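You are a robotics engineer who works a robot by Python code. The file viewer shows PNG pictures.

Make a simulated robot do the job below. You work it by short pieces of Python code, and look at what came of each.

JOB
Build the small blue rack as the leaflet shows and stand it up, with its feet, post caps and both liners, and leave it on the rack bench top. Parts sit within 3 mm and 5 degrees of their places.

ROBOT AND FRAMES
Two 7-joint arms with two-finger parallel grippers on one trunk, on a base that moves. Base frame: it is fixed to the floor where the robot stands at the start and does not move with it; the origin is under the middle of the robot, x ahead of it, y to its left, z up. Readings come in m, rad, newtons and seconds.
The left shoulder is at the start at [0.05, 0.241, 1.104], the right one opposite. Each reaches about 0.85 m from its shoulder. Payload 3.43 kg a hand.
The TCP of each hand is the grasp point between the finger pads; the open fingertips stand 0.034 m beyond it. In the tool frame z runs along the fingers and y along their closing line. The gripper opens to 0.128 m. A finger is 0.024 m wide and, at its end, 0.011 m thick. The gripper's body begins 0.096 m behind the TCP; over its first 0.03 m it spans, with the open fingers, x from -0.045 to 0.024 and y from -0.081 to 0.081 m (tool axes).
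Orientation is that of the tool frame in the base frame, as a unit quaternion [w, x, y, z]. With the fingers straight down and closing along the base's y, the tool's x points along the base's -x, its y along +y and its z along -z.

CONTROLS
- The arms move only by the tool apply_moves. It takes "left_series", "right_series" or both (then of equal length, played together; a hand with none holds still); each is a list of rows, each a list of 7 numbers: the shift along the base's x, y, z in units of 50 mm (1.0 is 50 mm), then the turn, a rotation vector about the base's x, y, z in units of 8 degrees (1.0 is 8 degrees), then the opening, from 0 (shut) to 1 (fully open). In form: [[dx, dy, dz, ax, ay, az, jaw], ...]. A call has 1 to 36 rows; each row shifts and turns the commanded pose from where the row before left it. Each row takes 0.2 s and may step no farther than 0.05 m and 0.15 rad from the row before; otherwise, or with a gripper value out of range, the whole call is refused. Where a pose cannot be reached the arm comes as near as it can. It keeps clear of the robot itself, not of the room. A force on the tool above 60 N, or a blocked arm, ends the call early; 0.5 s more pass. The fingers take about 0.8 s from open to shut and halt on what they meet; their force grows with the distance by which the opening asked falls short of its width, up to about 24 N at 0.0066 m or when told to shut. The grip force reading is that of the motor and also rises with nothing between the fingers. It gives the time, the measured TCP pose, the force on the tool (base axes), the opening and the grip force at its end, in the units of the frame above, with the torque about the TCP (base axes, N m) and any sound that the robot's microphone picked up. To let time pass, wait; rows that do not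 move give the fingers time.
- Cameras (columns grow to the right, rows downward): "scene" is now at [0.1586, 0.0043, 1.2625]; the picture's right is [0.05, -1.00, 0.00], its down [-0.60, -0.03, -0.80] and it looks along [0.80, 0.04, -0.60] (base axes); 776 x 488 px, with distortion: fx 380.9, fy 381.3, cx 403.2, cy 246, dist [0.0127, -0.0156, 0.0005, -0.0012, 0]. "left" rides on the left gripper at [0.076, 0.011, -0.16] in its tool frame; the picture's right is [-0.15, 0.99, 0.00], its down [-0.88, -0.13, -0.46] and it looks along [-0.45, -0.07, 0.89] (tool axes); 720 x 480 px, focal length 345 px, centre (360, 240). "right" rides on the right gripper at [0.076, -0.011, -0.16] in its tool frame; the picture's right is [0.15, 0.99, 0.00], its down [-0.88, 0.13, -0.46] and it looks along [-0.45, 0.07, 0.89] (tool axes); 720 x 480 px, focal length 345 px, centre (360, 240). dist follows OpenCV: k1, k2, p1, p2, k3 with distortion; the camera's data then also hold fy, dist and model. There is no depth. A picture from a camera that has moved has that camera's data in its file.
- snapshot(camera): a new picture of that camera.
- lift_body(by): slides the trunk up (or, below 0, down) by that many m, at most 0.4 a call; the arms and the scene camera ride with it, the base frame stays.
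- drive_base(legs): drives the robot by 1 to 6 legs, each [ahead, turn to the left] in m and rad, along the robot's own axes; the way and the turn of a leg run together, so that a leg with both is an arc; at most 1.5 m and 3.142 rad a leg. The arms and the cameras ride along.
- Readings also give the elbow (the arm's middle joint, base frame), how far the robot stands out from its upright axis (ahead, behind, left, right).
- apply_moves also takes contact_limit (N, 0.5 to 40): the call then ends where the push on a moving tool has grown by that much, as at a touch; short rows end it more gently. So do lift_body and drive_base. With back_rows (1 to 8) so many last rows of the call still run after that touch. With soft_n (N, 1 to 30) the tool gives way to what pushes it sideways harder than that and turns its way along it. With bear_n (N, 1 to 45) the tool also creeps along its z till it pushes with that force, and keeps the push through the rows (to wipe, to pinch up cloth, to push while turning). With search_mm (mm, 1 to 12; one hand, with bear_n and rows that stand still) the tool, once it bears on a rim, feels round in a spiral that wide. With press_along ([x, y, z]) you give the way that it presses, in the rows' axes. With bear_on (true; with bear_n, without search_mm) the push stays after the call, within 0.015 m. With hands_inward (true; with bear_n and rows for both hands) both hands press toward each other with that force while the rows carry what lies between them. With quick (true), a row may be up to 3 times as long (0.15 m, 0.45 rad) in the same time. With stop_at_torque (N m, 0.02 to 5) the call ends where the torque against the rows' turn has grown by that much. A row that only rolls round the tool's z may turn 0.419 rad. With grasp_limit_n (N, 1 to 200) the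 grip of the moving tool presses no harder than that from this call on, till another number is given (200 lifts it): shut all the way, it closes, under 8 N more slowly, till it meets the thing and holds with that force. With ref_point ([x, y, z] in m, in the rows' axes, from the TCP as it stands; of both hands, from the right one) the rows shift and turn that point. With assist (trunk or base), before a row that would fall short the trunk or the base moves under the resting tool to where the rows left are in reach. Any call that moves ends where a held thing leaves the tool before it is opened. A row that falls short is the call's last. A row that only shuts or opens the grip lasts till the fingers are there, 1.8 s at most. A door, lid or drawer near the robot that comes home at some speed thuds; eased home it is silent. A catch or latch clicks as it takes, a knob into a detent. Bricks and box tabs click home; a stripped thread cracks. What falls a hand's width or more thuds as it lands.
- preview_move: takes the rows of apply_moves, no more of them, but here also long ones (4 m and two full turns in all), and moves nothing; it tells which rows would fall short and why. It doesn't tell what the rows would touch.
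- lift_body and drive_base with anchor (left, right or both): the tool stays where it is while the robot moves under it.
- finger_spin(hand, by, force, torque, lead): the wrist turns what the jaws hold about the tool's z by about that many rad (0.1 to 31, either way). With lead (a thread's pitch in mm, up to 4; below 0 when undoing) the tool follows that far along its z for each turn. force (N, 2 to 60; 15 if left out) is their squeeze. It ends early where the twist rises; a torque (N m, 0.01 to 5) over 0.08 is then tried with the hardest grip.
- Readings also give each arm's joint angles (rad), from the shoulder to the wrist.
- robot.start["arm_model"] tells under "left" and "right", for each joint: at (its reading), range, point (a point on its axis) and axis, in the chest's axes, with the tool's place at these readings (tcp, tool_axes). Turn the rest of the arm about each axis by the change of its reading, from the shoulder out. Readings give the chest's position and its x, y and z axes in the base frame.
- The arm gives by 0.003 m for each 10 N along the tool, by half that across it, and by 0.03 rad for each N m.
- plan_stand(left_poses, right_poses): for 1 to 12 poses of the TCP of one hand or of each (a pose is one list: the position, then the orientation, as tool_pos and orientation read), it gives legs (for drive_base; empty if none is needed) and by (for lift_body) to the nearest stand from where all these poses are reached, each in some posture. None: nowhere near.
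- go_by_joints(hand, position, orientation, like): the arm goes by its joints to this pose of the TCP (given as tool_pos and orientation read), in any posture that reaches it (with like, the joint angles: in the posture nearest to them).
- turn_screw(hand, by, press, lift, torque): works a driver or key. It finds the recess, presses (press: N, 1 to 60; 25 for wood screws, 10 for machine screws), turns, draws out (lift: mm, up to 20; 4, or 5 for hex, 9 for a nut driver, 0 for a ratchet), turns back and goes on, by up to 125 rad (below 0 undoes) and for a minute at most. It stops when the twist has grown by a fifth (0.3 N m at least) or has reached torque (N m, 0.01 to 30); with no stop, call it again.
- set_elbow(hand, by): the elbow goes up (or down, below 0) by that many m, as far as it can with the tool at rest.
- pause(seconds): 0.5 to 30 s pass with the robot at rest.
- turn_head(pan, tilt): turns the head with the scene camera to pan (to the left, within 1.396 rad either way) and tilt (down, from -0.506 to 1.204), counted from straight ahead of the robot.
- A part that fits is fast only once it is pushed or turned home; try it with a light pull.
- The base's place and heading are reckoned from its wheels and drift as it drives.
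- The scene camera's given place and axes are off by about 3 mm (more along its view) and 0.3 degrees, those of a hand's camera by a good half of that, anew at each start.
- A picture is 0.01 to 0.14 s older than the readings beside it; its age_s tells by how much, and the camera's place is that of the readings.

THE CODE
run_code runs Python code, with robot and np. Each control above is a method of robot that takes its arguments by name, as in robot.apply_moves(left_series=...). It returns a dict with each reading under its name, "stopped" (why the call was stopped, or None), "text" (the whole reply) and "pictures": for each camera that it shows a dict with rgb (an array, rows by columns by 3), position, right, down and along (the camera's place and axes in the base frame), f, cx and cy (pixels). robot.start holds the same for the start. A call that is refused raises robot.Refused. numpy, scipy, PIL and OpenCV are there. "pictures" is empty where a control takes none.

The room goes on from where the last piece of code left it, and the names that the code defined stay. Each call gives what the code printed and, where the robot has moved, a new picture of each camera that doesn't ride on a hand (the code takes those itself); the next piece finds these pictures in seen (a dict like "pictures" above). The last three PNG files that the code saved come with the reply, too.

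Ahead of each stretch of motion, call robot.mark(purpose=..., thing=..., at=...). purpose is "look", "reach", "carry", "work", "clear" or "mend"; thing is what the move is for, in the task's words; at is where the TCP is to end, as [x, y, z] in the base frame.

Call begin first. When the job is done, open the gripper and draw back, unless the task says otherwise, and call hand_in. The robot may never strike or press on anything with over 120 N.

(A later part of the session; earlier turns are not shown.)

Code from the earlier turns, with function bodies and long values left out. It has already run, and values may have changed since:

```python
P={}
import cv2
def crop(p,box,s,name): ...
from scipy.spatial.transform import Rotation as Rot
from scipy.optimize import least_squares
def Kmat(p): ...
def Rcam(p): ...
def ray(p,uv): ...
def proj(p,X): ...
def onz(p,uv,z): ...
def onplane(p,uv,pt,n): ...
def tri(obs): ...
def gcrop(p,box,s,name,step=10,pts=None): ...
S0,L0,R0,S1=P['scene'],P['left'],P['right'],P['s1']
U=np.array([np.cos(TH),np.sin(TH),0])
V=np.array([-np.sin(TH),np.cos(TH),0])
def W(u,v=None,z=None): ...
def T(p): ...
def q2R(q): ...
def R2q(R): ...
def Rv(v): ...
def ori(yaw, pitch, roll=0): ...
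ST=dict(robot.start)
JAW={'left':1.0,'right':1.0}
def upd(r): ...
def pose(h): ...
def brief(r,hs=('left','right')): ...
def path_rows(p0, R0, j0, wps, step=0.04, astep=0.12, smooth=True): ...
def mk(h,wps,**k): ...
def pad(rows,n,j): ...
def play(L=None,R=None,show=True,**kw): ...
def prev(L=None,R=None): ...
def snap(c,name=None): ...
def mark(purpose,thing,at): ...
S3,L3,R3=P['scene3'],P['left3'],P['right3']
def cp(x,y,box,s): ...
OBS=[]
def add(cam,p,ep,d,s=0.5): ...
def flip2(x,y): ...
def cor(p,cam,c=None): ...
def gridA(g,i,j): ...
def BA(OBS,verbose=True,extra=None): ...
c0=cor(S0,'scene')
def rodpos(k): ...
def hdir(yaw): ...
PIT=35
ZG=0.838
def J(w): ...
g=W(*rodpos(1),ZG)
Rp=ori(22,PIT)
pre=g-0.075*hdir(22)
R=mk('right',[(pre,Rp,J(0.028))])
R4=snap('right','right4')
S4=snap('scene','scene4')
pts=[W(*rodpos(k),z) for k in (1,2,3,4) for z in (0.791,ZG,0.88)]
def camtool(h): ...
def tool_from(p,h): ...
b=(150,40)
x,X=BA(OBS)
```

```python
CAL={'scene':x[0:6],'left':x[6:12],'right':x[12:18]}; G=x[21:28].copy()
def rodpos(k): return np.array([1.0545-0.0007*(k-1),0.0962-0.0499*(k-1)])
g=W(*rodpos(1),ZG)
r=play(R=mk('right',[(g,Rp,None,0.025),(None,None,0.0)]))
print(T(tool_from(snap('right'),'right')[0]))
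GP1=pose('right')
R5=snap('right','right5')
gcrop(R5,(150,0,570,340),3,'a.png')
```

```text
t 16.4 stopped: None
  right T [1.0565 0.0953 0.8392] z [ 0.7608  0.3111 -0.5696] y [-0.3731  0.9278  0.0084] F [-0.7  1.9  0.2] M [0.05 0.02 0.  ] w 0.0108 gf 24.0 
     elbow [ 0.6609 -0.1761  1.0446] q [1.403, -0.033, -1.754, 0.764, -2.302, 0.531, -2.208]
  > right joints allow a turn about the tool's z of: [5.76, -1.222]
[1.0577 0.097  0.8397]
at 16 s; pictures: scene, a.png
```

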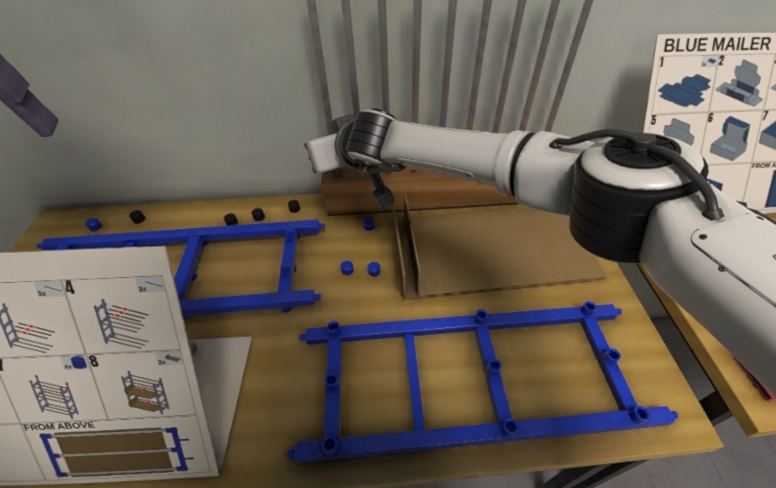

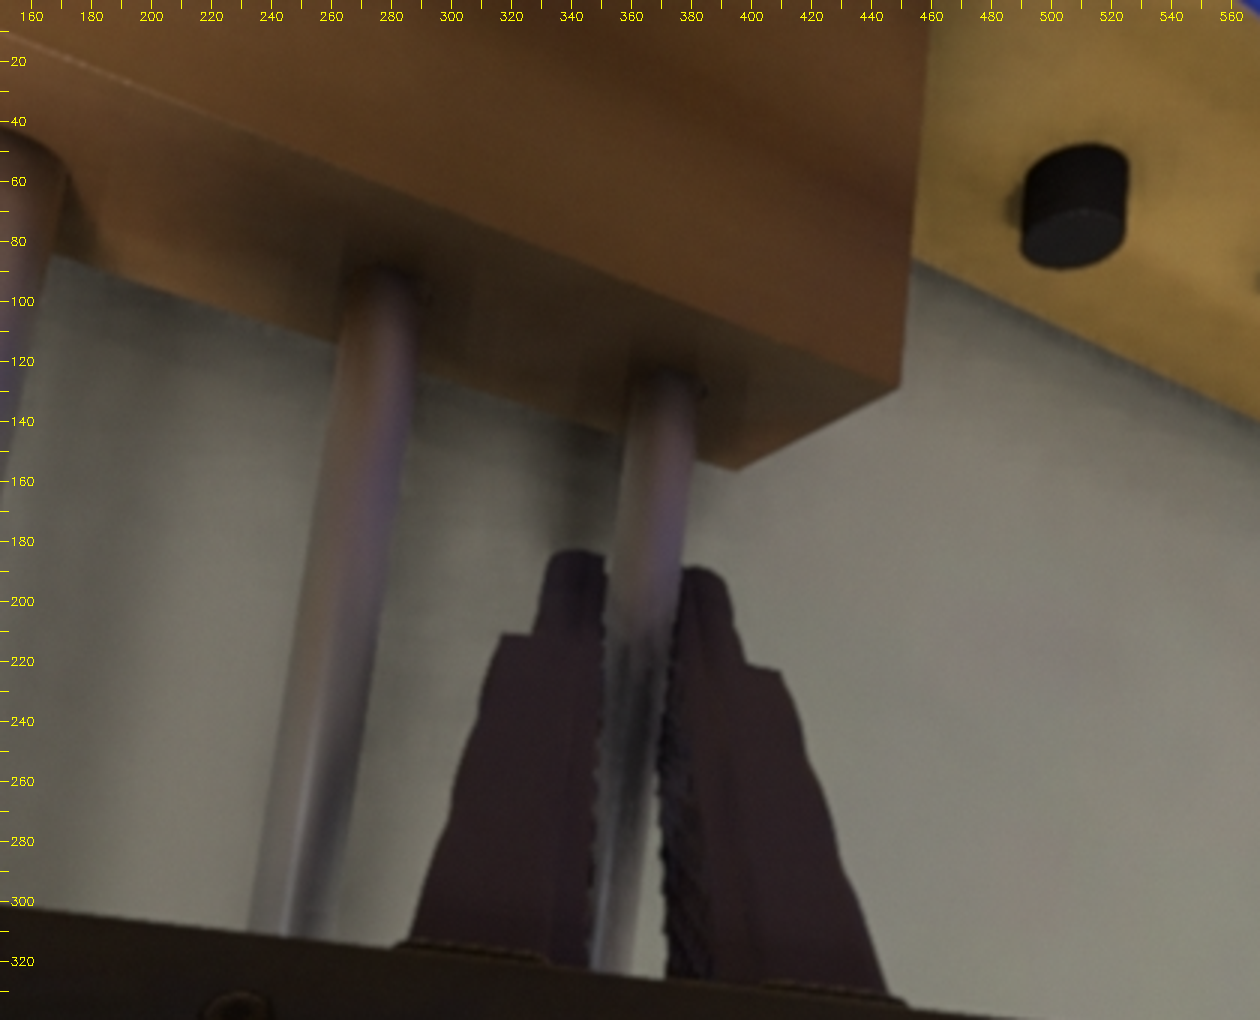

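```python
CMD={}
def sync(h): CMD[h]=pose(h)
sync('left')
p4,R4t=np.array(R4['st']['right_tool_pos']),q2R(R4['st']['right_orientation'])
CMD['right']=(g+(pre-p4), Rp@R4t.T@Rp)
def mk(h,wps,**k):
    p,R=CMD[h]; return path_rows(p,R,JAW[h],wps,**k)
def adv(h,rows):
    p,R=CMD[h]; p=p.copy()
    for w in rows: p=p+np.array(w[:3])*0.05; R=Rv(np.array(w[3:6])*np.radians(8))@R
    CMD[h]=(p,R)
def play(L=None,R=None,show=True,**kw):
    n=max(len(L or []),len(R or []))
    if L: L=pad(L,n,JAW['left'])
    if R: R=pad(R,n,JAW['right'])
    k=int(np.ceil(n/36)); m=int(np.ceil(n/k))
    for i in range(0,n,m):
        a={}
        if L: a['left_series']=L[i:i+m]
        if R: a['right_series']=R[i:i+m]
        r=upd(robot.apply_moves(**a,**kw))
        for h in('left','right'):
            if h+'_series' in a:
                rows=a[h+'_series']
                JAW[h]=rows[-1][6]
                if r['stopped'] or any(q in kw for q in('bear_n','soft_n','ref_point')): sync(h)
                else: adv(h,rows)
        if r['stopped']: break
    hs=[h for h,x in(('left',L),('right',R)) if x]
    if show:
        brief(r,hs)
        for h in hs:
            p,Rr=pose(h); print('   read-cmd mm',(T(p-CMD[h][0])*1000).round(1),'mrad',(T(Rot.from_matrix(Rr@CMD[h][1].T).as_rotvec())*1000).round(1))
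    return r
def spline(p0,R0,j0,wps,step=0.04,astep=0.12,rad=0.04):
    # rows along a polyline with rounded corners; turn and opening blend along the way
    Ps=[np.array(p0)];Rs=[R0];Js=[j0]
    for w in wps:
        Ps.append(Ps[-1] if w[0] is None else np.array(w[0],float)); Rs.append(Rs[-1] if w[1] is None else w[1]); Js.append(Js[-1] if w[2] is None else w[2])
    n=len(Ps)-1
    def rv(a,b): return Rot.from_matrix(b@a.T).as_rotvec()
    cost=[max(np.linalg.norm(Ps[i+1]-Ps[i])/step,np.linalg.norm(rv(Rs[i],Rs[i+1]))/astep,1e-3) for i in range(n)]
    cum=np.r_[0,np.cumsum(cost)]; N=max(1,int(np.ceil(cum[-1]-1e-6)))
    def at(s):
        s=min(max(s,0),cum[-1]); i=min(np.searchsorted(cum,s,side='right')-1,n-1); t=(s-cum[i])/cost[i]
        return Ps[i]+t*(Ps[i+1]-Ps[i]),Rv(t*rv(Rs[i],Rs[i+1]))@Rs[i],Js[i]+t*(Js[i+1]-Js[i])
    rows=[];p,R=Ps[0],Rs[0]
    for k in range(1,N+1):
        s=cum[-1]*k/N; q,Q,j=at(s); hw=min(rad/step,s,cum[-1]-s)
        if hw>1e-9: q=np.mean([at(s+d)[0] for d in np.linspace(-hw,hw,9)],axis=0)
        rows.append([float(v) for v in(*((q-p)/0.05),*(rv(R,Q)/np.radians(8)),j)]); p,R=q,Q
    return rows
def flow(h,wps,**k):
    p,R=CMD[h]; return spline(p,R,JAW[h],wps,**k)
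def cont(h,rows):
    # pose after rows
    sv=CMD[h]; adv(h,rows); out=CMD[h]; CMD[h]=sv; return out[0],out[1],rows[-1][6]
def sock(i,j): return gridA(G,i,j)
s=sock(0,2); Ri=ori(45,PIT)
p0=CMD['right'][0]
R=mk('right',[(p0+[0,0,0.075],Rp,0,0.025)])
tgt=np.array([s[0],s[1],0.90])
R+=spline(*cont('right',R),[(p0+[0,0,0.12],None,None),(W(0.80,0.10,0.945),Ri,None),(tgt,None,None)],rad=0.02)
prev(R=R)
mark("carry","rod 1",[s[0],s[1],0.855])
r=play(R=R)
R6=snap('right','right6'); S6=snap('scene','scene6')
gcrop(R6,(200,0,560,260),3.5,'a.png',pts=proj(cor(R6,'right'),[s]))
```

```text
13 rows: every row is in reach
t 19.3 stopped: None
  right T [0.7526 0.1038 0.8991] z [ 0.5829  0.576  -0.5731] y [-0.7057  0.7085 -0.0057] F [-1.2  0.6 -0.4] M [-0.01 -0.01  0.  ] w 0.0108 gf 24.1 
     elbow [ 0.6416 -0.3298  1.073 ] q [1.491, 0.475, -1.735, 2.18, -2.66, 0.993, -1.859]
  > right joints allow a turn about the tool's z of: [5.934, -1.92]
   read-cmd mm [-0.7 -1.2 -0.9] mrad [-3.6 -4.4 -2. ]
at 19 s; pictures: scene, a.png
```

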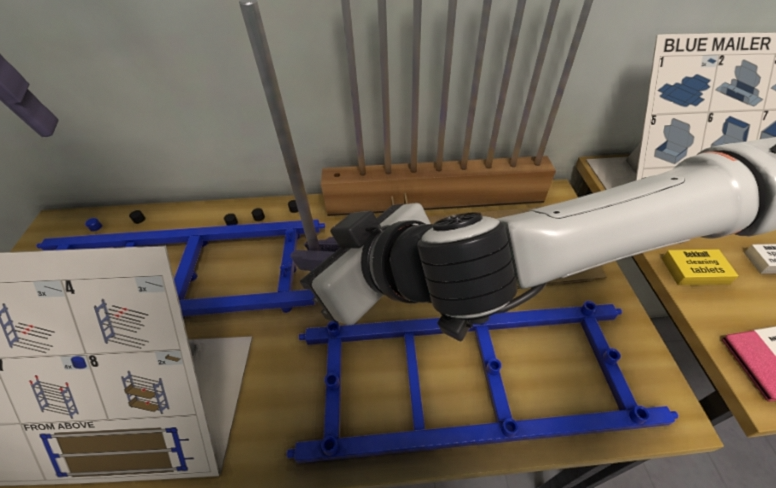

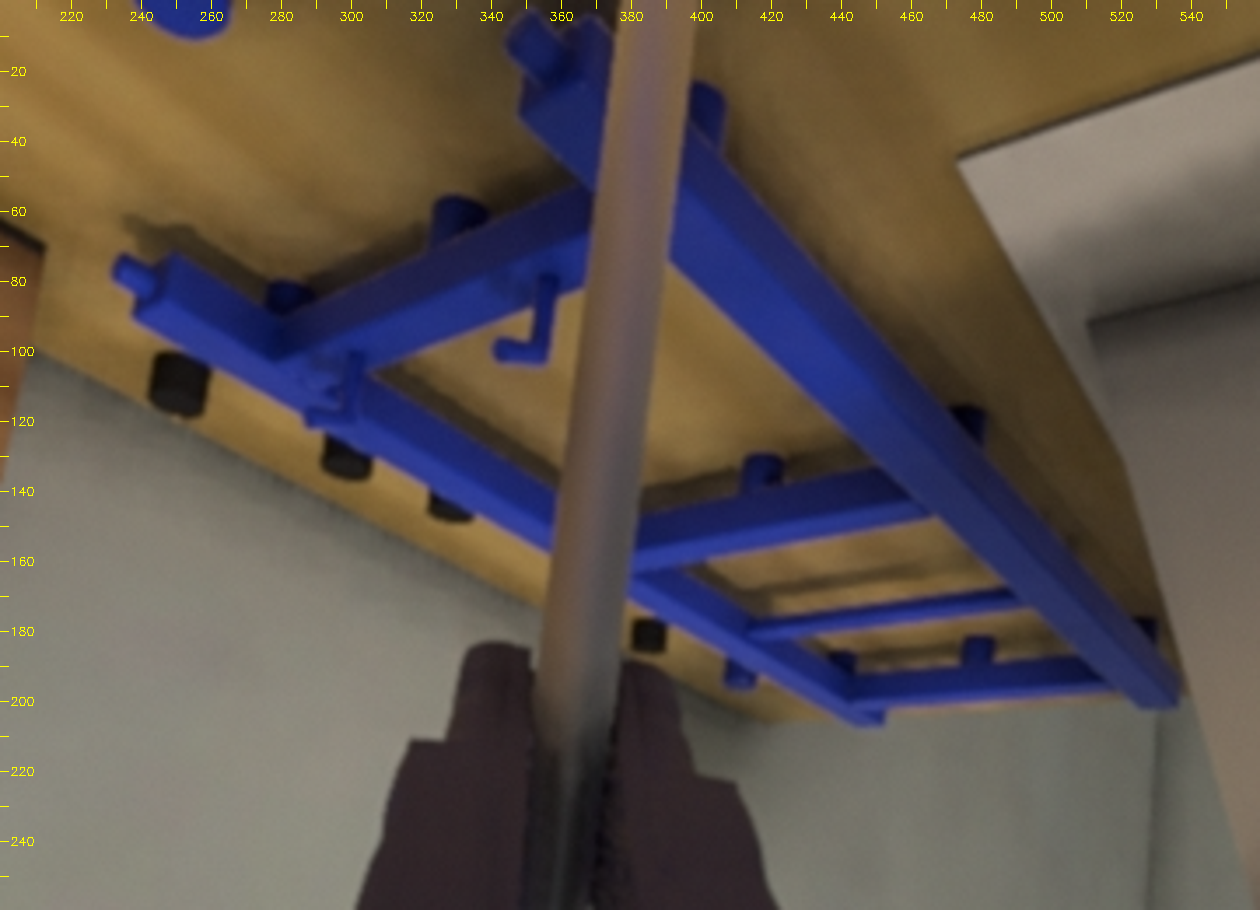

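```python
L6=snap('left','left6')
tp=pose('right')[0]
pts=[s]+[np.array([tp[0],tp[1],z]) for z in (0.75,0.765,0.78,0.8)]
gcrop(L6,(0,0,240,140),5,'a.png',pts=proj(cor(L6,'left'),pts))
print(proj(cor(L6,'left'),pts))
pts=[np.array([tp[0],tp[1],z]) for z in (0.92,1.0,1.1,1.1665)]
gcrop(S6,(200,0,400,350),3,'b.png',pts=proj(cor(S6,'scene'),pts))
```

```text
[[87.3236 24.9841]
 [78.3387 27.3277]
 [70.4842 30.3165]
 [62.1452 33.4896]
 [50.1921 38.0381]]
at 19 s; pictures: a.png, b.png
```

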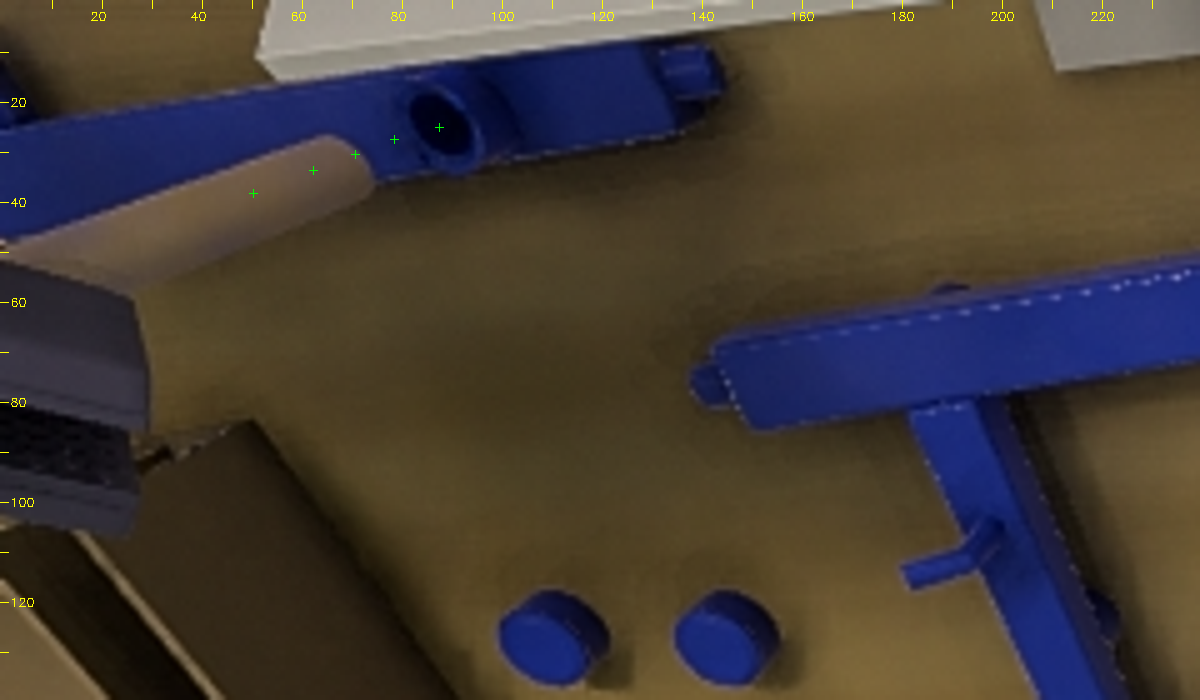

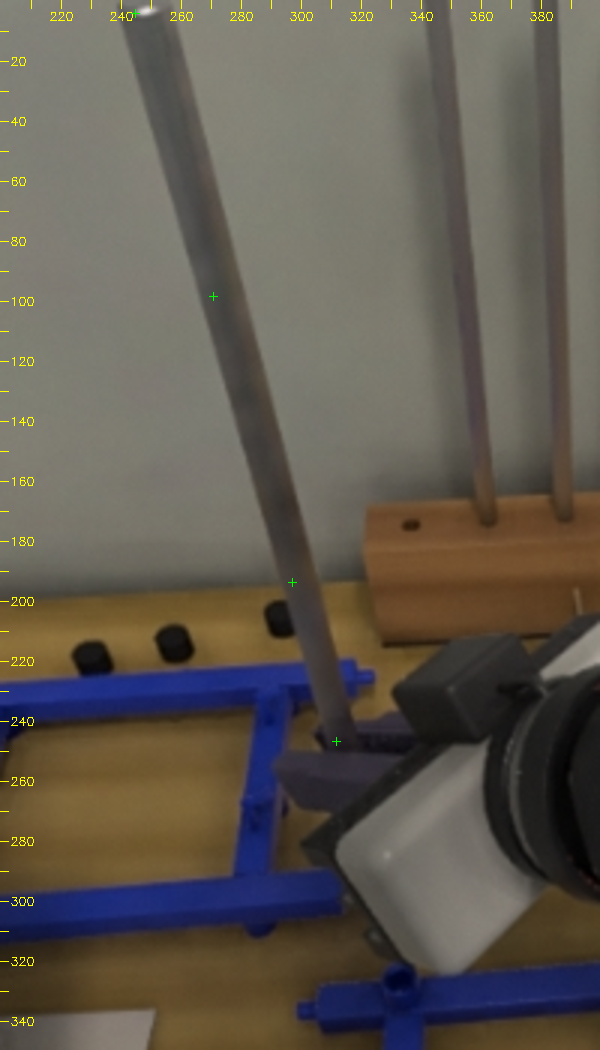

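```python
p0=CMD['right'][0]
mark("work","rod 1",[s[0],s[1],0.848])
r=play(R=mk('right',[(p0-[0,0,0.026],None,None,0.013),(p0-[0,0,0.056],None,None,0.003)]),contact_limit=6)
L7=snap('left','left7')
gcrop(L7,(0,0,200,100),6,'a.png')
print('tip z',pose('right')[0][2]-0.129)
```

```text
t 22.9 stopped: stopped in row 12 (right hand): the force on the tool changed by as much as was asked; the commanded pose now lies on the row's line, as far along as the tool got
  right T [0.7508 0.1029 0.8507] z [ 0.5793  0.5792 -0.5735] y [-0.7083  0.7059 -0.0025] F [ 0.8 -0.5  1.4] M [-0.    0.13  0.06] w 0.0108 gf 23.8 
     elbow [ 0.6392 -0.3258  1.039 ] q [1.37, 0.463, -1.787, 2.129, -2.819, 0.96, -1.833]
  > right joints allow a turn about the tool's z of: [5.76, -1.396]
  > heard: snap
  > stopped in row 12 (right hand): the force on the tool changed by as much as was asked; the commanded pose now lies on the row's line, as far along as the tool got
   read-cmd mm [0. 0. 0.] mrad [0. 0. 0.]
tip z 0.7217
at 23 s; pictures: scene, a.png
```

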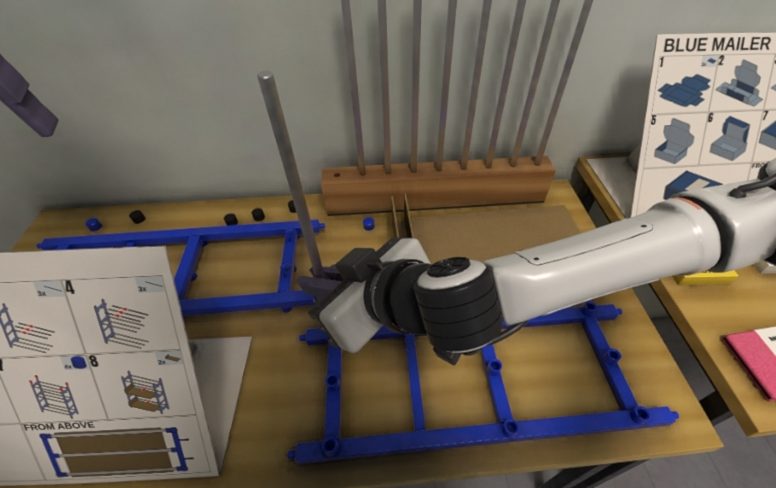

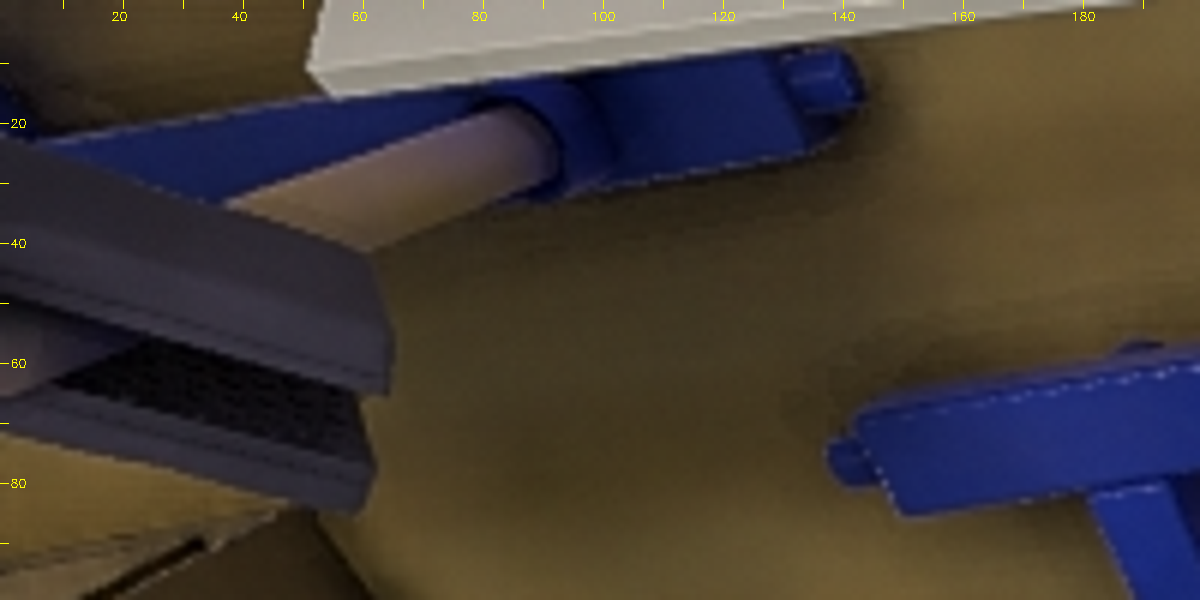

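```python
p0=CMD['right'][0]
r=play(R=mk('right',[(p0-[0,0,0.009],None,None,0.0015)]),contact_limit=18)
L8=snap('left','left8'); S8=snap('scene','scene8')
print('tip z',pose('right')[0][2]-0.129)
gcrop(L8,(0,0,200,100),6,'a.png')
```

```text
t 24.5 stopped: None
  right T [0.7503 0.103  0.8506] z [ 0.583   0.5817 -0.5672] y [-0.708   0.7062 -0.0033] F [-1.1 -4.3 15.9] M [ 0.06  0.06 -0.03] w 0.0108 gf 24.4 
     elbow [ 0.6382 -0.3275  1.0354] q [1.363, 0.464, -1.787, 2.128, -2.833, 0.956, -1.831]
  > right joints allow a turn about the tool's z of: [5.76, -1.222]
   read-cmd mm [-0.5  0.1  8.9] mrad [ 4.8 -6.  -0.4]
tip z 0.7216
at 24 s; pictures: scene, a.png
```

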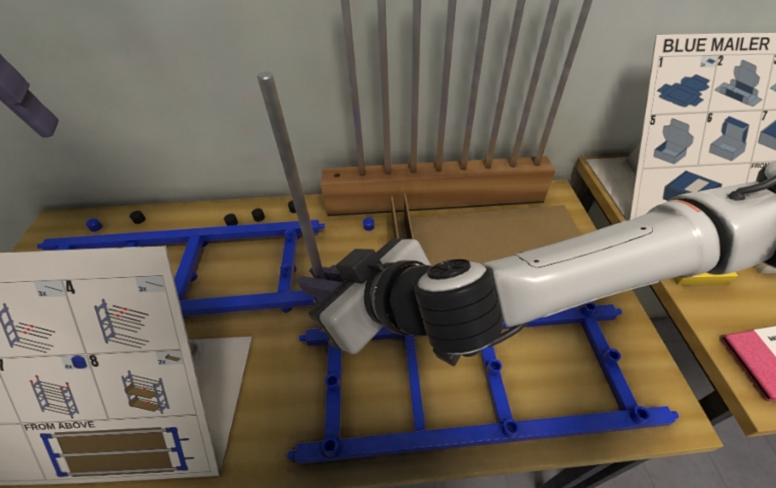

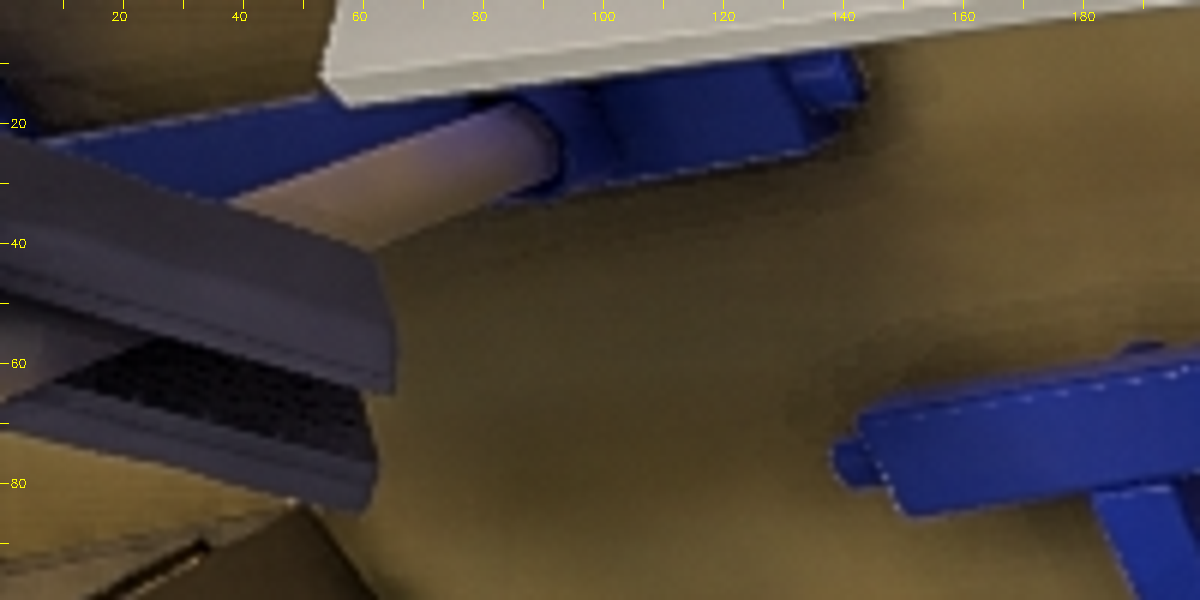

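```python
def boxpts(lo,hi,d=0.012):
    ax=[np.linspace(l,h,max(2,int(np.ceil((h-l)/d))+1)) for l,h in zip(lo,hi)]
    Pp=np.array(np.meshgrid(*ax,indexing='ij')).reshape(3,-1).T
    m=np.any(np.isclose(Pp,lo)|np.isclose(Pp,hi),axis=1); return Pp[m]
def cylpts(r,z0,z1):
    return np.array([[r*np.cos(a),r*np.sin(a),z] for a in np.linspace(0,2*np.pi,20,endpoint=False) for z in np.linspace(z0,z1,8)])
def handparts(h,w):
    sy=0.011 if h=='left' else -0.011
    f=np.vstack([boxpts([-0.012,w/2,0.005],[0.012,w/2+0.011,0.034],0.006),boxpts([-0.012,w/2,-0.096],[0.012,w/2+0.02,0.005],0.006)])
    return {'fing':np.vstack([f,f*[1,-1,1]]),'body':boxpts([-0.045,-0.085,-0.16],[0.026,0.085,-0.096]),'wrist':cylpts(0.05,-0.28,-0.16),'cam':boxpts([0.05,sy-0.025,-0.195],[0.105,sy+0.025,-0.145])}
def poses_of(h,rows,sub=3,start=None):
    p,R=CMD[h] if start is None else start[:2]; j=JAW[h] if start is None else start[2]; out=[]
    for w in rows:
        for k in range(1,sub+1):
            t=k/sub; out.append((p+t*np.array(w[:3])*0.05,Rv(t*np.array(w[3:6])*np.radians(8))@R,j+t*(w[6]-j)))
        p,R,j=out[-1]
    return out
PLACED=[(0,2)]
def rodclear(h,rows,skip=None,held=False,start=None):
    best={}
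    for p,R,j in poses_of(h,rows,start=start):
        for n,Pp in handparts(h,max(j*0.128,0.012)).items():
            Xw=Pp@R.T+p
            for ij in PLACED:
                if n=='fing' and ij==skip: continue
                d=np.linalg.norm(Xw[:,:2]-sock(*ij)[:2],axis=1).min()-0.006
                if d<best.get(n,(9,))[0]: best[n]=(round(d,3),ij)
        if held:
            for ij in PLACED:
                d=np.linalg.norm(p[:2]-sock(*ij)[:2])-0.012
                if d<best.get('rod',(9,))[0]: best['rod']=(round(d,3),ij)
    return best
PIT=42; ZG=0.829; YP=22
def plan_fetch(k,ij,yaw_in,via=None,zrel=0.008):
    p0,R0=CMD['right']; p1=p0+[0,0,zrel]
    rows=mk('right',[(p1,None,0.0),(None,None,J(0.028))])
    g=W(*rodpos(k),ZG); Rp=ori(YP,PIT); back=p1-0.05*hdir(yaw_in)
    st=T(sock(*ij))
    wp=[(back,None,None)]+(via or [(W(st[0]-0.01,st[1]-0.10,0.85),None,None),(W(0.88,min(st[1]-0.10,T(g)[1]-0.06),0.85),Rp,None)])+[(g-0.065*hdir(YP),Rp,None)]
    rows+=spline(*cont('right',rows),wp,rad=0.02)
    rows+=path_rows(*cont('right',rows),[(g,None,None,0.025)])
    return rows,g
R,g=plan_fetch(2,(0,2),45)
print(rodclear('right',R,skip=(0,2))); prev(R=R)
```

```text
{'body': (np.float64(0.05), (0, 2)), 'wrist': (np.float64(0.1), (0, 2)), 'cam': (np.float64(0.142), (0, 2))}
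15 rows: every row is in reach
at 24 s; pictures: scene
```

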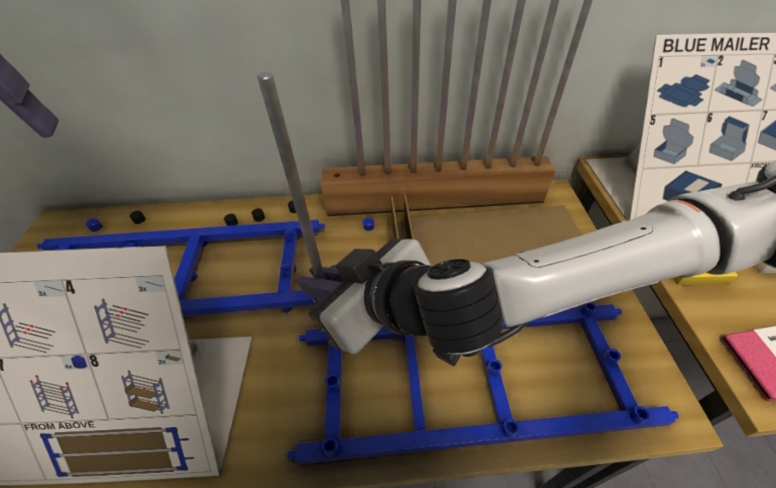

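```python
def plan_fetch(k,ij,yaw_in,via=None,zrel=0.008,yp=YP):
    p0,R0=CMD['right']; p1=p0+[0,0,zrel]
    back=p1-0.05*hdir(yaw_in)
    clr=mk('right',[(p1,None,0.0),(None,None,J(0.028)),(back,None,None,0.025)]) if zrel else mk('right',[(None,None,J(0.028)),(back,None,None,0.025)])
    g=W(*rodpos(k),ZG); Rp=ori(yp,PIT)
    st=T(sock(*ij))
    wp=(via or [(W(st[0]-0.02,st[1]-0.10,0.85),None,None),(W(0.88,min(st[1]-0.10,T(g)[1]-0.06),0.85),Rp,None)])+[(g-0.065*hdir(yp),Rp,None)]
    rows=spline(*cont('right',clr),wp,rad=0.02)
    s2=cont('right',clr+rows)
    rows+=path_rows(*s2,[(g,None,None,0.025),(None,None,0.0)])
    return clr,rows,g
clr,R,g=plan_fetch(2,(0,2),45)
print(rodclear('right',clr+R))
mark("clear","rod 1",cont('right',clr)[0]); r=play(R=clr,show=False)
mark("reach","rod 2",g); r=play(R=R)
R9=snap('right','right9'); S9=snap('scene','scene9')
gcrop(R9,(150,0,570,340),2.5,'a.png')
```

```text
{'fing': (np.float64(-0.0), (0, 2)), 'body': (np.float64(0.05), (0, 2)), 'wrist': (np.float64(0.1), (0, 2)), 'cam': (np.float64(0.142), (0, 2))}
t 30.1 stopped: None
  right T [1.0549 0.0466 0.8291] z [ 0.6875  0.2754 -0.6719] y [-0.371   0.9287  0.0011] F [ 0.3 -0.2 -0.6] M [-0.01  0.    0.  ] w 0.0109 gf 24.3 
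     elbow [ 0.6586 -0.2052  1.0225] q [1.314, 0.058, -1.459, 0.791, -2.232, 0.698, -2.576]
  > right joints allow a turn about the tool's z of: [5.934, -0.524]
   read-cmd mm [1.1 0.3 0.1] mrad [-0.4  3.9 -3.9]
at 30 s; pictures: scene, a.png
```

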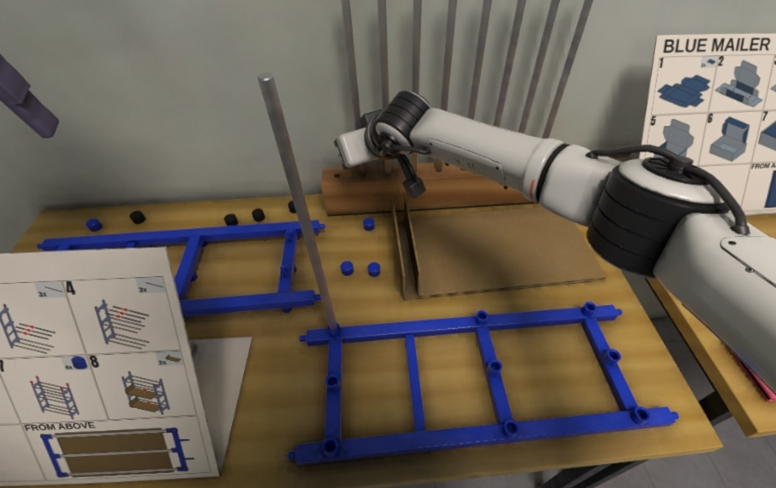

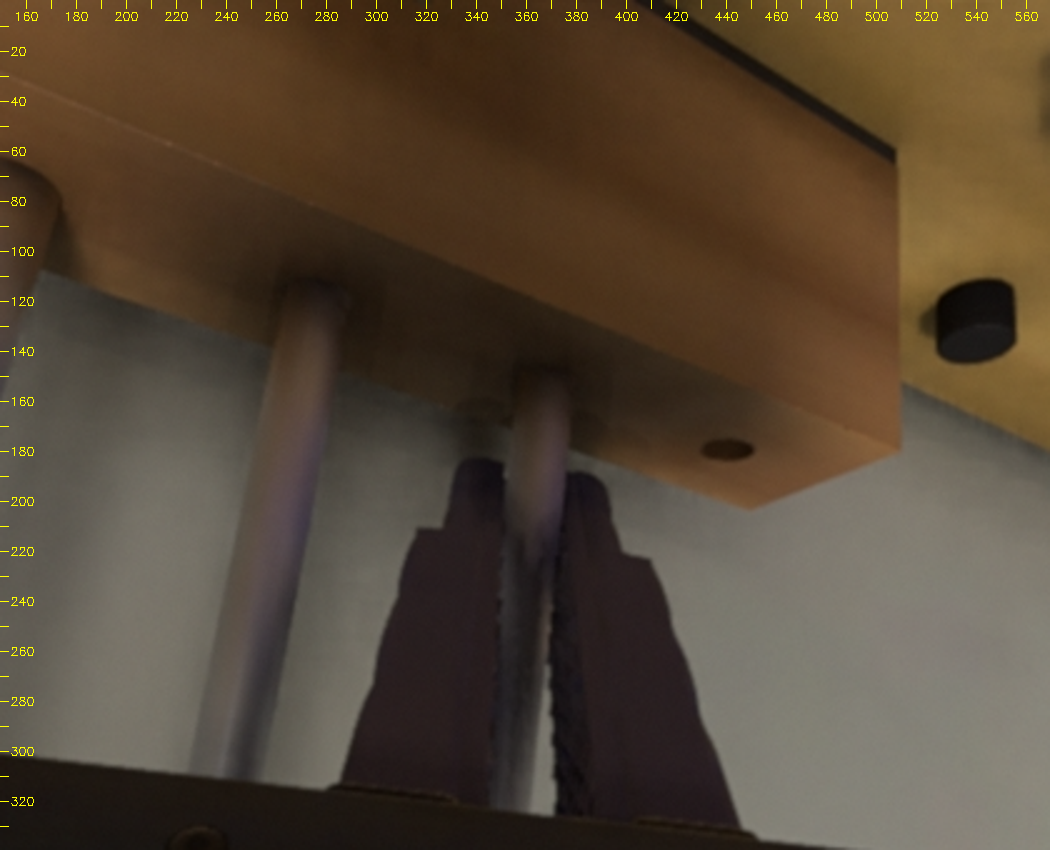

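```python
def rect(p,cam,c,half=0.02,res=0.0002,ex=None,ey=None):
    q=cor(p,cam); n=int(2*half/res); ex=-V if ex is None else ex; ey=-U if ey is None else ey
    a=(np.arange(n)-(n-1)/2)*res; A,B=np.meshgrid(a,a)
    Xw=c+A[...,None]*ex+B[...,None]*ey
    uv=proj(q,Xw.reshape(-1,3)).reshape(n,n,2).astype(np.float32)
    return cv2.remap(p['rgb'],uv[...,0],uv[...,1],cv2.INTER_CUBIC),a
def findhole(p,cam,c,rin=0.0066,rng=0.004):
    im,a=rect(p,cam,c,0.016,0.0002); g=cv2.GaussianBlur(im[...,2].astype(np.float32),(0,0),1.5)
    n=len(a); A,B=np.meshgrid(a,a); Rr=np.hypot(A,B)
    k=np.exp(-((Rr-rin-0.0012)/0.0006)**2); k/=k.sum(); k2=np.exp(-((Rr-rin+0.0012)/0.0006)**2); k2/=k2.sum()
    resp=cv2.filter2D(np.log(g+10),-1,(k-k2).astype(np.float32),anchor=(n//2,n//2))
    resp[Rr>rng]=-9; iy,ix=np.unravel_index(resp.argmax(),resp.shape)
    return c+(a[ix]-0.0001)*(-V)+(a[iy]-0.0001)*(-U),resp.max()
for nm,pp in(('S3',S3),('S4',S4),('S9',S9)):
    print(nm,[tuple((T(findhole(pp,'scene',sock(i,j))[0]-sock(i,j))[:2]*1000).round(1)) for i in range(3) for j in range(3)])
def plan_carry(ij,yaw_in,L,dz=0.012,via=None):
    p0,R0=CMD['right']; s=sock(*ij); st=T(s); Ri=ori(yaw_in,PIT)
    rows=mk('right',[(p0+[0,0,0.08],None,0,0.027)])
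    tgt=s+[0,0,L+dz]
    vv=min(st[1]-0.075,T(p0)[1]-0.02)
    wp=[(p0+[0,0,0.115]-0.01*U,None,None)]+(via or [(W(0.85,vv,0.935),None,None),(W(st[0]+0.02,st[1]-0.075,0.91),Ri,None)])+[(tgt+[0,0,0.008],Ri,None),(tgt,Ri,None)]
    rows+=spline(*cont('right',rows),wp,rad=0.02)
    return rows,tgt
Lr=ZG-0.7102
R,tgt=plan_carry((0,1),55,Lr)
print(rodclear('right',R,held=True)); prev(R=R)
```

```text
S3 [(np.float64(0.4), np.float64(-0.4)), (np.float64(0.0), np.float64(-0.8)), (np.float64(-0.8), np.float64(-0.8)), (np.float64(-0.2), np.float64(-1.0)), (np.float64(0.0), np.float64(-0.6)), (np.float64(-0.4), np.float64(-1.0)), (np.float64(-0.6), np.float64(-0.8)), (np.float64(-0.4), np.float64(-0.6)), (np.float64(0.0), np.float64(-1.2))]
S4 [(np.float64(0.2), np.float64(-0.6)), (np.float64(0.0), np.float64(-0.8)), (np.float64(-0.8), np.float64(-0.6)), (np.float64(-0.4), np.float64(-1.2)), (np.float64(-0.2), np.float64(-0.6)), (np.float64(-0.8), np.float64(-0.8)), (np.float64(-0.6), np.float64(-1.0)), (np.float64(-0.6), np.float64(-0.8)), (np.float64(-0.4), np.float64(-1.4))]
S9 [(np.float64(-1.8), np.float64(-1.2)), (np.float64(-1.8), np.float64(-1.8)), (np.float64(-1.4), np.float64(-3.6)), (np.float64(-1.6), np.float64(-1.8)), (np.float64(-1.2), np.float64(-1.4)), (np.float64(-1.4), np.float64(-1.0)), (np.float64(-1.0), np.float64(-1.8)), (np.float64(-0.8), np.float64(-1.6)), (np.float64(-0.6), np.float64(-1.6))]
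{'fing': (np.float64(0.034), (0, 2)), 'body': (np.float64(0.014), (0, 2)), 'wrist': (np.float64(0.067), (0, 2)), 'cam': (np.float64(0.108), (0, 2)), 'rod': (np.float64(0.064), (0, 2))}
16 rows: every row is in reach
at 30 s; pictures: scene
```

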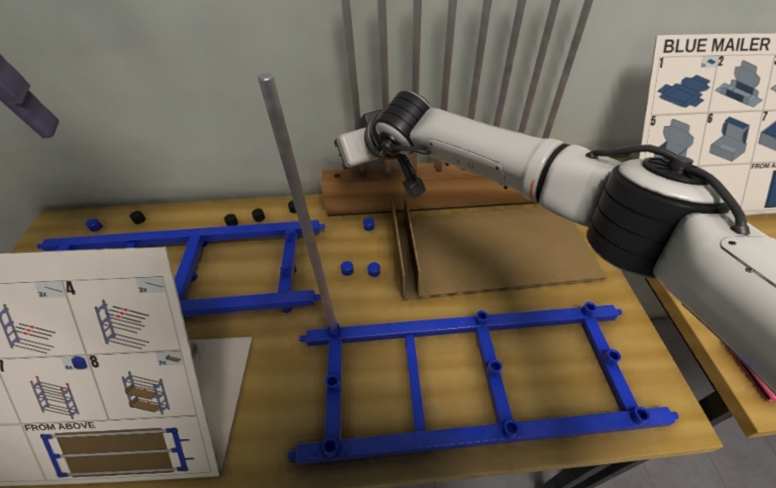

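```python
def updG(p,cam='scene',skip=(),show=True):
    global G
    ob=[]
    for i in range(3):
        for j in range(3):
            if (i,j) in PLACED or (i,j) in skip: continue
            c,sc=findhole(p,cam,sock(i,j))
            if sc>0.12: ob.append((i,j,c,sc))
    def f(y):
        g=G.copy(); g[[0,1,3]]=y; return np.ravel([(gridA(g,i,j)-c)[:2]*1000 for i,j,c,_ in ob])
    s=least_squares(f,G[[0,1,3]],x_scale=0.001,loss='soft_l1',f_scale=0.5)
    if show: print('n',len(ob),'scores',[round(float(o[3]),2) for o in ob],'shift mm/mrad',((s.x-G[[0,1,3]])*1000).round(1),'maxres',np.abs(s.fun).max().round(1))
    G=G.copy(); G[[0,1,3]]=s.x
updG(S9)
R,tgt=plan_carry((0,1),70,Lr)
print(rodclear('right',R,held=True)); prev(R=R)
mark("carry","rod 2",tgt-[0,0,0.025]); r=play(R=R)
def tipview(ij,L,name='a.png'):
    p=snap('right'); s=sock(*ij); tp,Rt=tool_from(p,'right'); q=cor(p,'right')
    tip=tp-[0,0,L]
    circ=lambda c,r:[c+r*(np.cos(a)*U+np.sin(a)*V) for a in np.linspace(0,2*np.pi,12,endpoint=False)]
    c=proj(q,s); x0=int(c[0]-50); 
    gcrop(p,(x0,0,x0+100,90),9,name,pts=proj(q,circ(s,0.0092)+circ(tip,0.006)))
    print('tcp-socket mm',(T(tp-s)*1000).round(1))
    return p
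R10=tipview((0,1),Lr)
```

```text
n 8 scores [0.38, 0.33, 0.36, 0.24, 0.23, 0.39, 0.27, 0.26] shift mm/mrad [-1.3 -1.5  2.4] maxres 0.5
{'fing': (np.float64(0.032), (0, 2)), 'body': (np.float64(0.015), (0, 2)), 'wrist': (np.float64(0.065), (0, 2)), 'cam': (np.float64(0.107), (0, 2)), 'rod': (np.float64(0.063), (0, 2))}
19 rows: every row is in reach
t 34.3 stopped: None
  right T [0.6708 0.1046 0.8675] z [ 0.2524  0.6975 -0.6707] y [-0.94    0.3411  0.0009] F [-0.1  0.1 -0.2] M [-0.   -0.01 -0.01] w 0.0109 gf 23.7 
     elbow [ 0.6155 -0.3591  1.0202] q [1.265, 0.583, -1.557, 2.238, -2.285, 0.866, -2.56]
  > right joints allow a turn about the tool's z of: [4.887, -1.396]
   read-cmd mm [1.2 0.2 2.1] mrad [-1.7  1.6  1. ]
tcp-socket mm [  2.2   2.7 132.8]
at 34 s; pictures: scene, a.png
```

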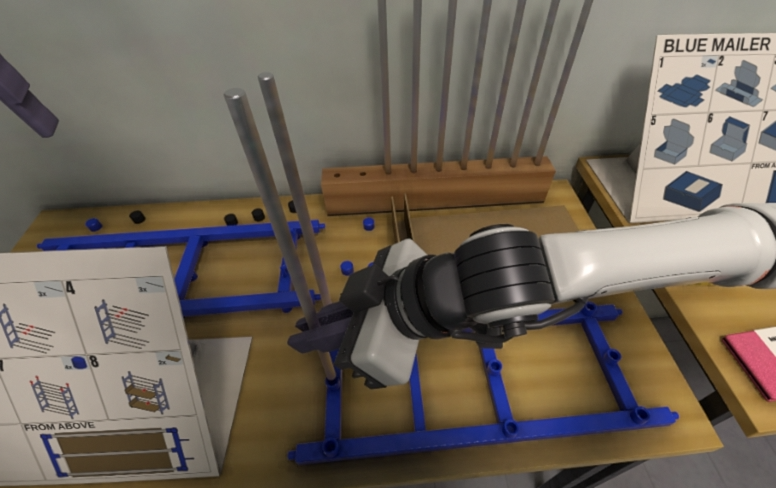

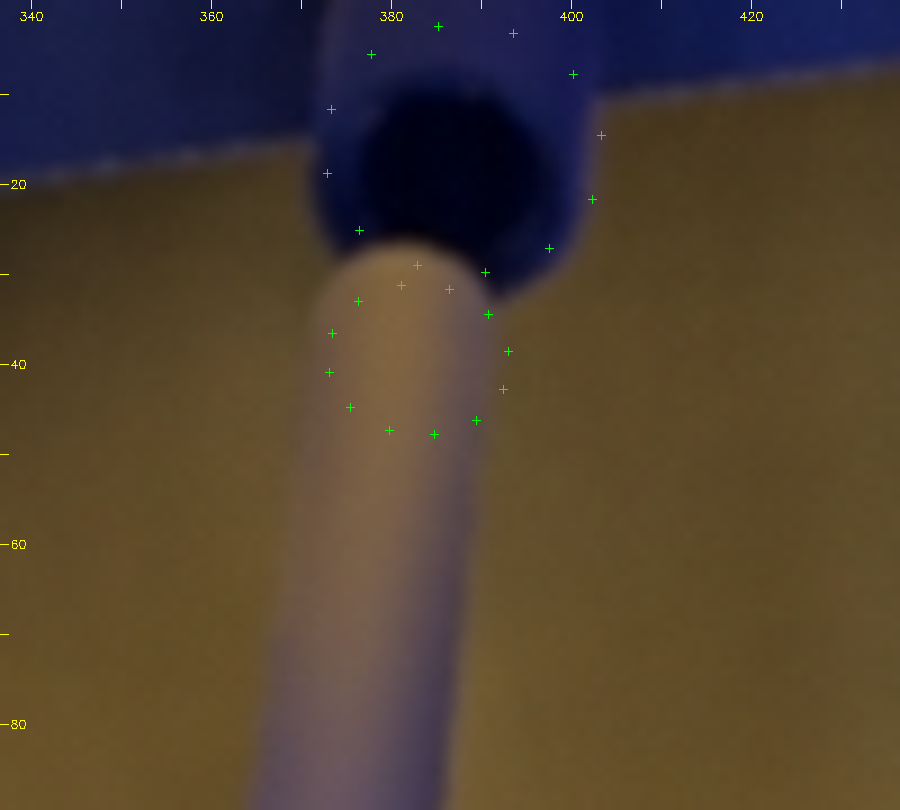

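```python
S10=snap('scene','scene10')
s=sock(0,1); tp=tool_from(R10,'right')[0]
circ=lambda c,r,n=12:[c+r*(np.cos(a)*U+np.sin(a)*V) for a in np.linspace(0,2*np.pi,n,endpoint=False)]
gcrop(S10,(305,345,365,405),14,'a.png',pts=proj(cor(S10,'scene'),circ(s,0.0092)+circ(tp-[0,0,Lr],0.006)))
print(proj(cor(S10,'scene'),[s,tp-[0,0,Lr]]))
```

```text
[[331.8738 380.5449]
 [328.4667 375.043 ]]
at 34 s; pictures: a.png
```

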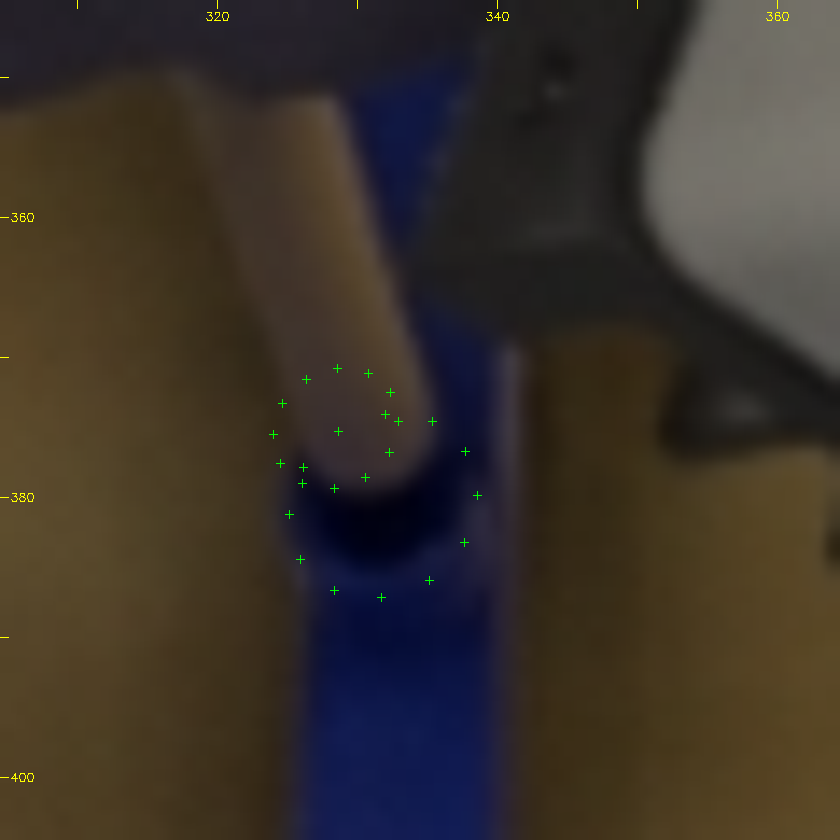

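```python
qs,qr=cor(S10,'scene'),cor(R10,'right')
tip,e1=tri([(qs,(330.8,375.4)),(qr,(380.8,35.0))]); so,e2=tri([(qs,(331.6,380.5)),(qr,(386.6,18.5))])
print(T(tip),e1,T(so),e2,'diff',T(tip-so)*1000,'tip-tcp',T(tip-tp)*1000,'so-s',T(so-s)*1000)
```

```text
[0.6721 0.1042 0.7476] [array([-0.1, -0.5]), array([ 0.9, -0.6])] [0.67   0.1048 0.7351] [array([-0.1, -0.3]), array([ 0.7, -0.5])] diff [ 2.0908 -0.6062 12.5168] tip-tcp [   0.2763   -2.8442 -119.7956] so-s [0.4024 0.439  0.4789]
at 34 s; pictures: none, as the robot has not moved
```

```python
def push(du,dv,gap,lim=12,depth=0.021):
    p0=CMD['right'][0]; d=W(du/1000,dv/1000,0)
    r=play(R=mk('right',[(p0+d-[0,0,max(gap-0.005,0.002)],None,None,0.005),(p0+d-[0,0,gap+depth],None,None,0.004)]),contact_limit=lim)
    return r
mark("work","rod 2",tgt-[0,0,0.025])
r=push(-2.1,0.6,0.0125)
print('tip z',pose('right')[0][2]-Lr)
```

```text
t 36.8 stopped: stopped in row 9 (right hand): the force on the tool changed by as much as was asked; the commanded pose now lies on the row's line, as far along as the tool got
  right T [0.6694 0.1066 0.8403] z [ 0.2559  0.6986 -0.6682] y [-0.9392  0.3434 -0.0008] F [-0.1 -1.   0.2] M [ 0.04 -0.06  0.02] w 0.0109 gf 24.1 
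     elbow [ 0.6079 -0.363   1.0034] q [1.201, 0.578, -1.59, 2.213, -2.372, 0.834, -2.562]
  > right joints allow a turn about the tool's z of: [4.363, -1.396]
  > heard: snap
  > stopped in row 9 (right hand): the force on the tool changed by as much as was asked; the commanded pose now lies on the row's line, as far along as the tool got
   read-cmd mm [0. 0. 0.] mrad [0. 0. 0.]
tip z 0.7215000000000001
at 37 s; pictures: scene
```

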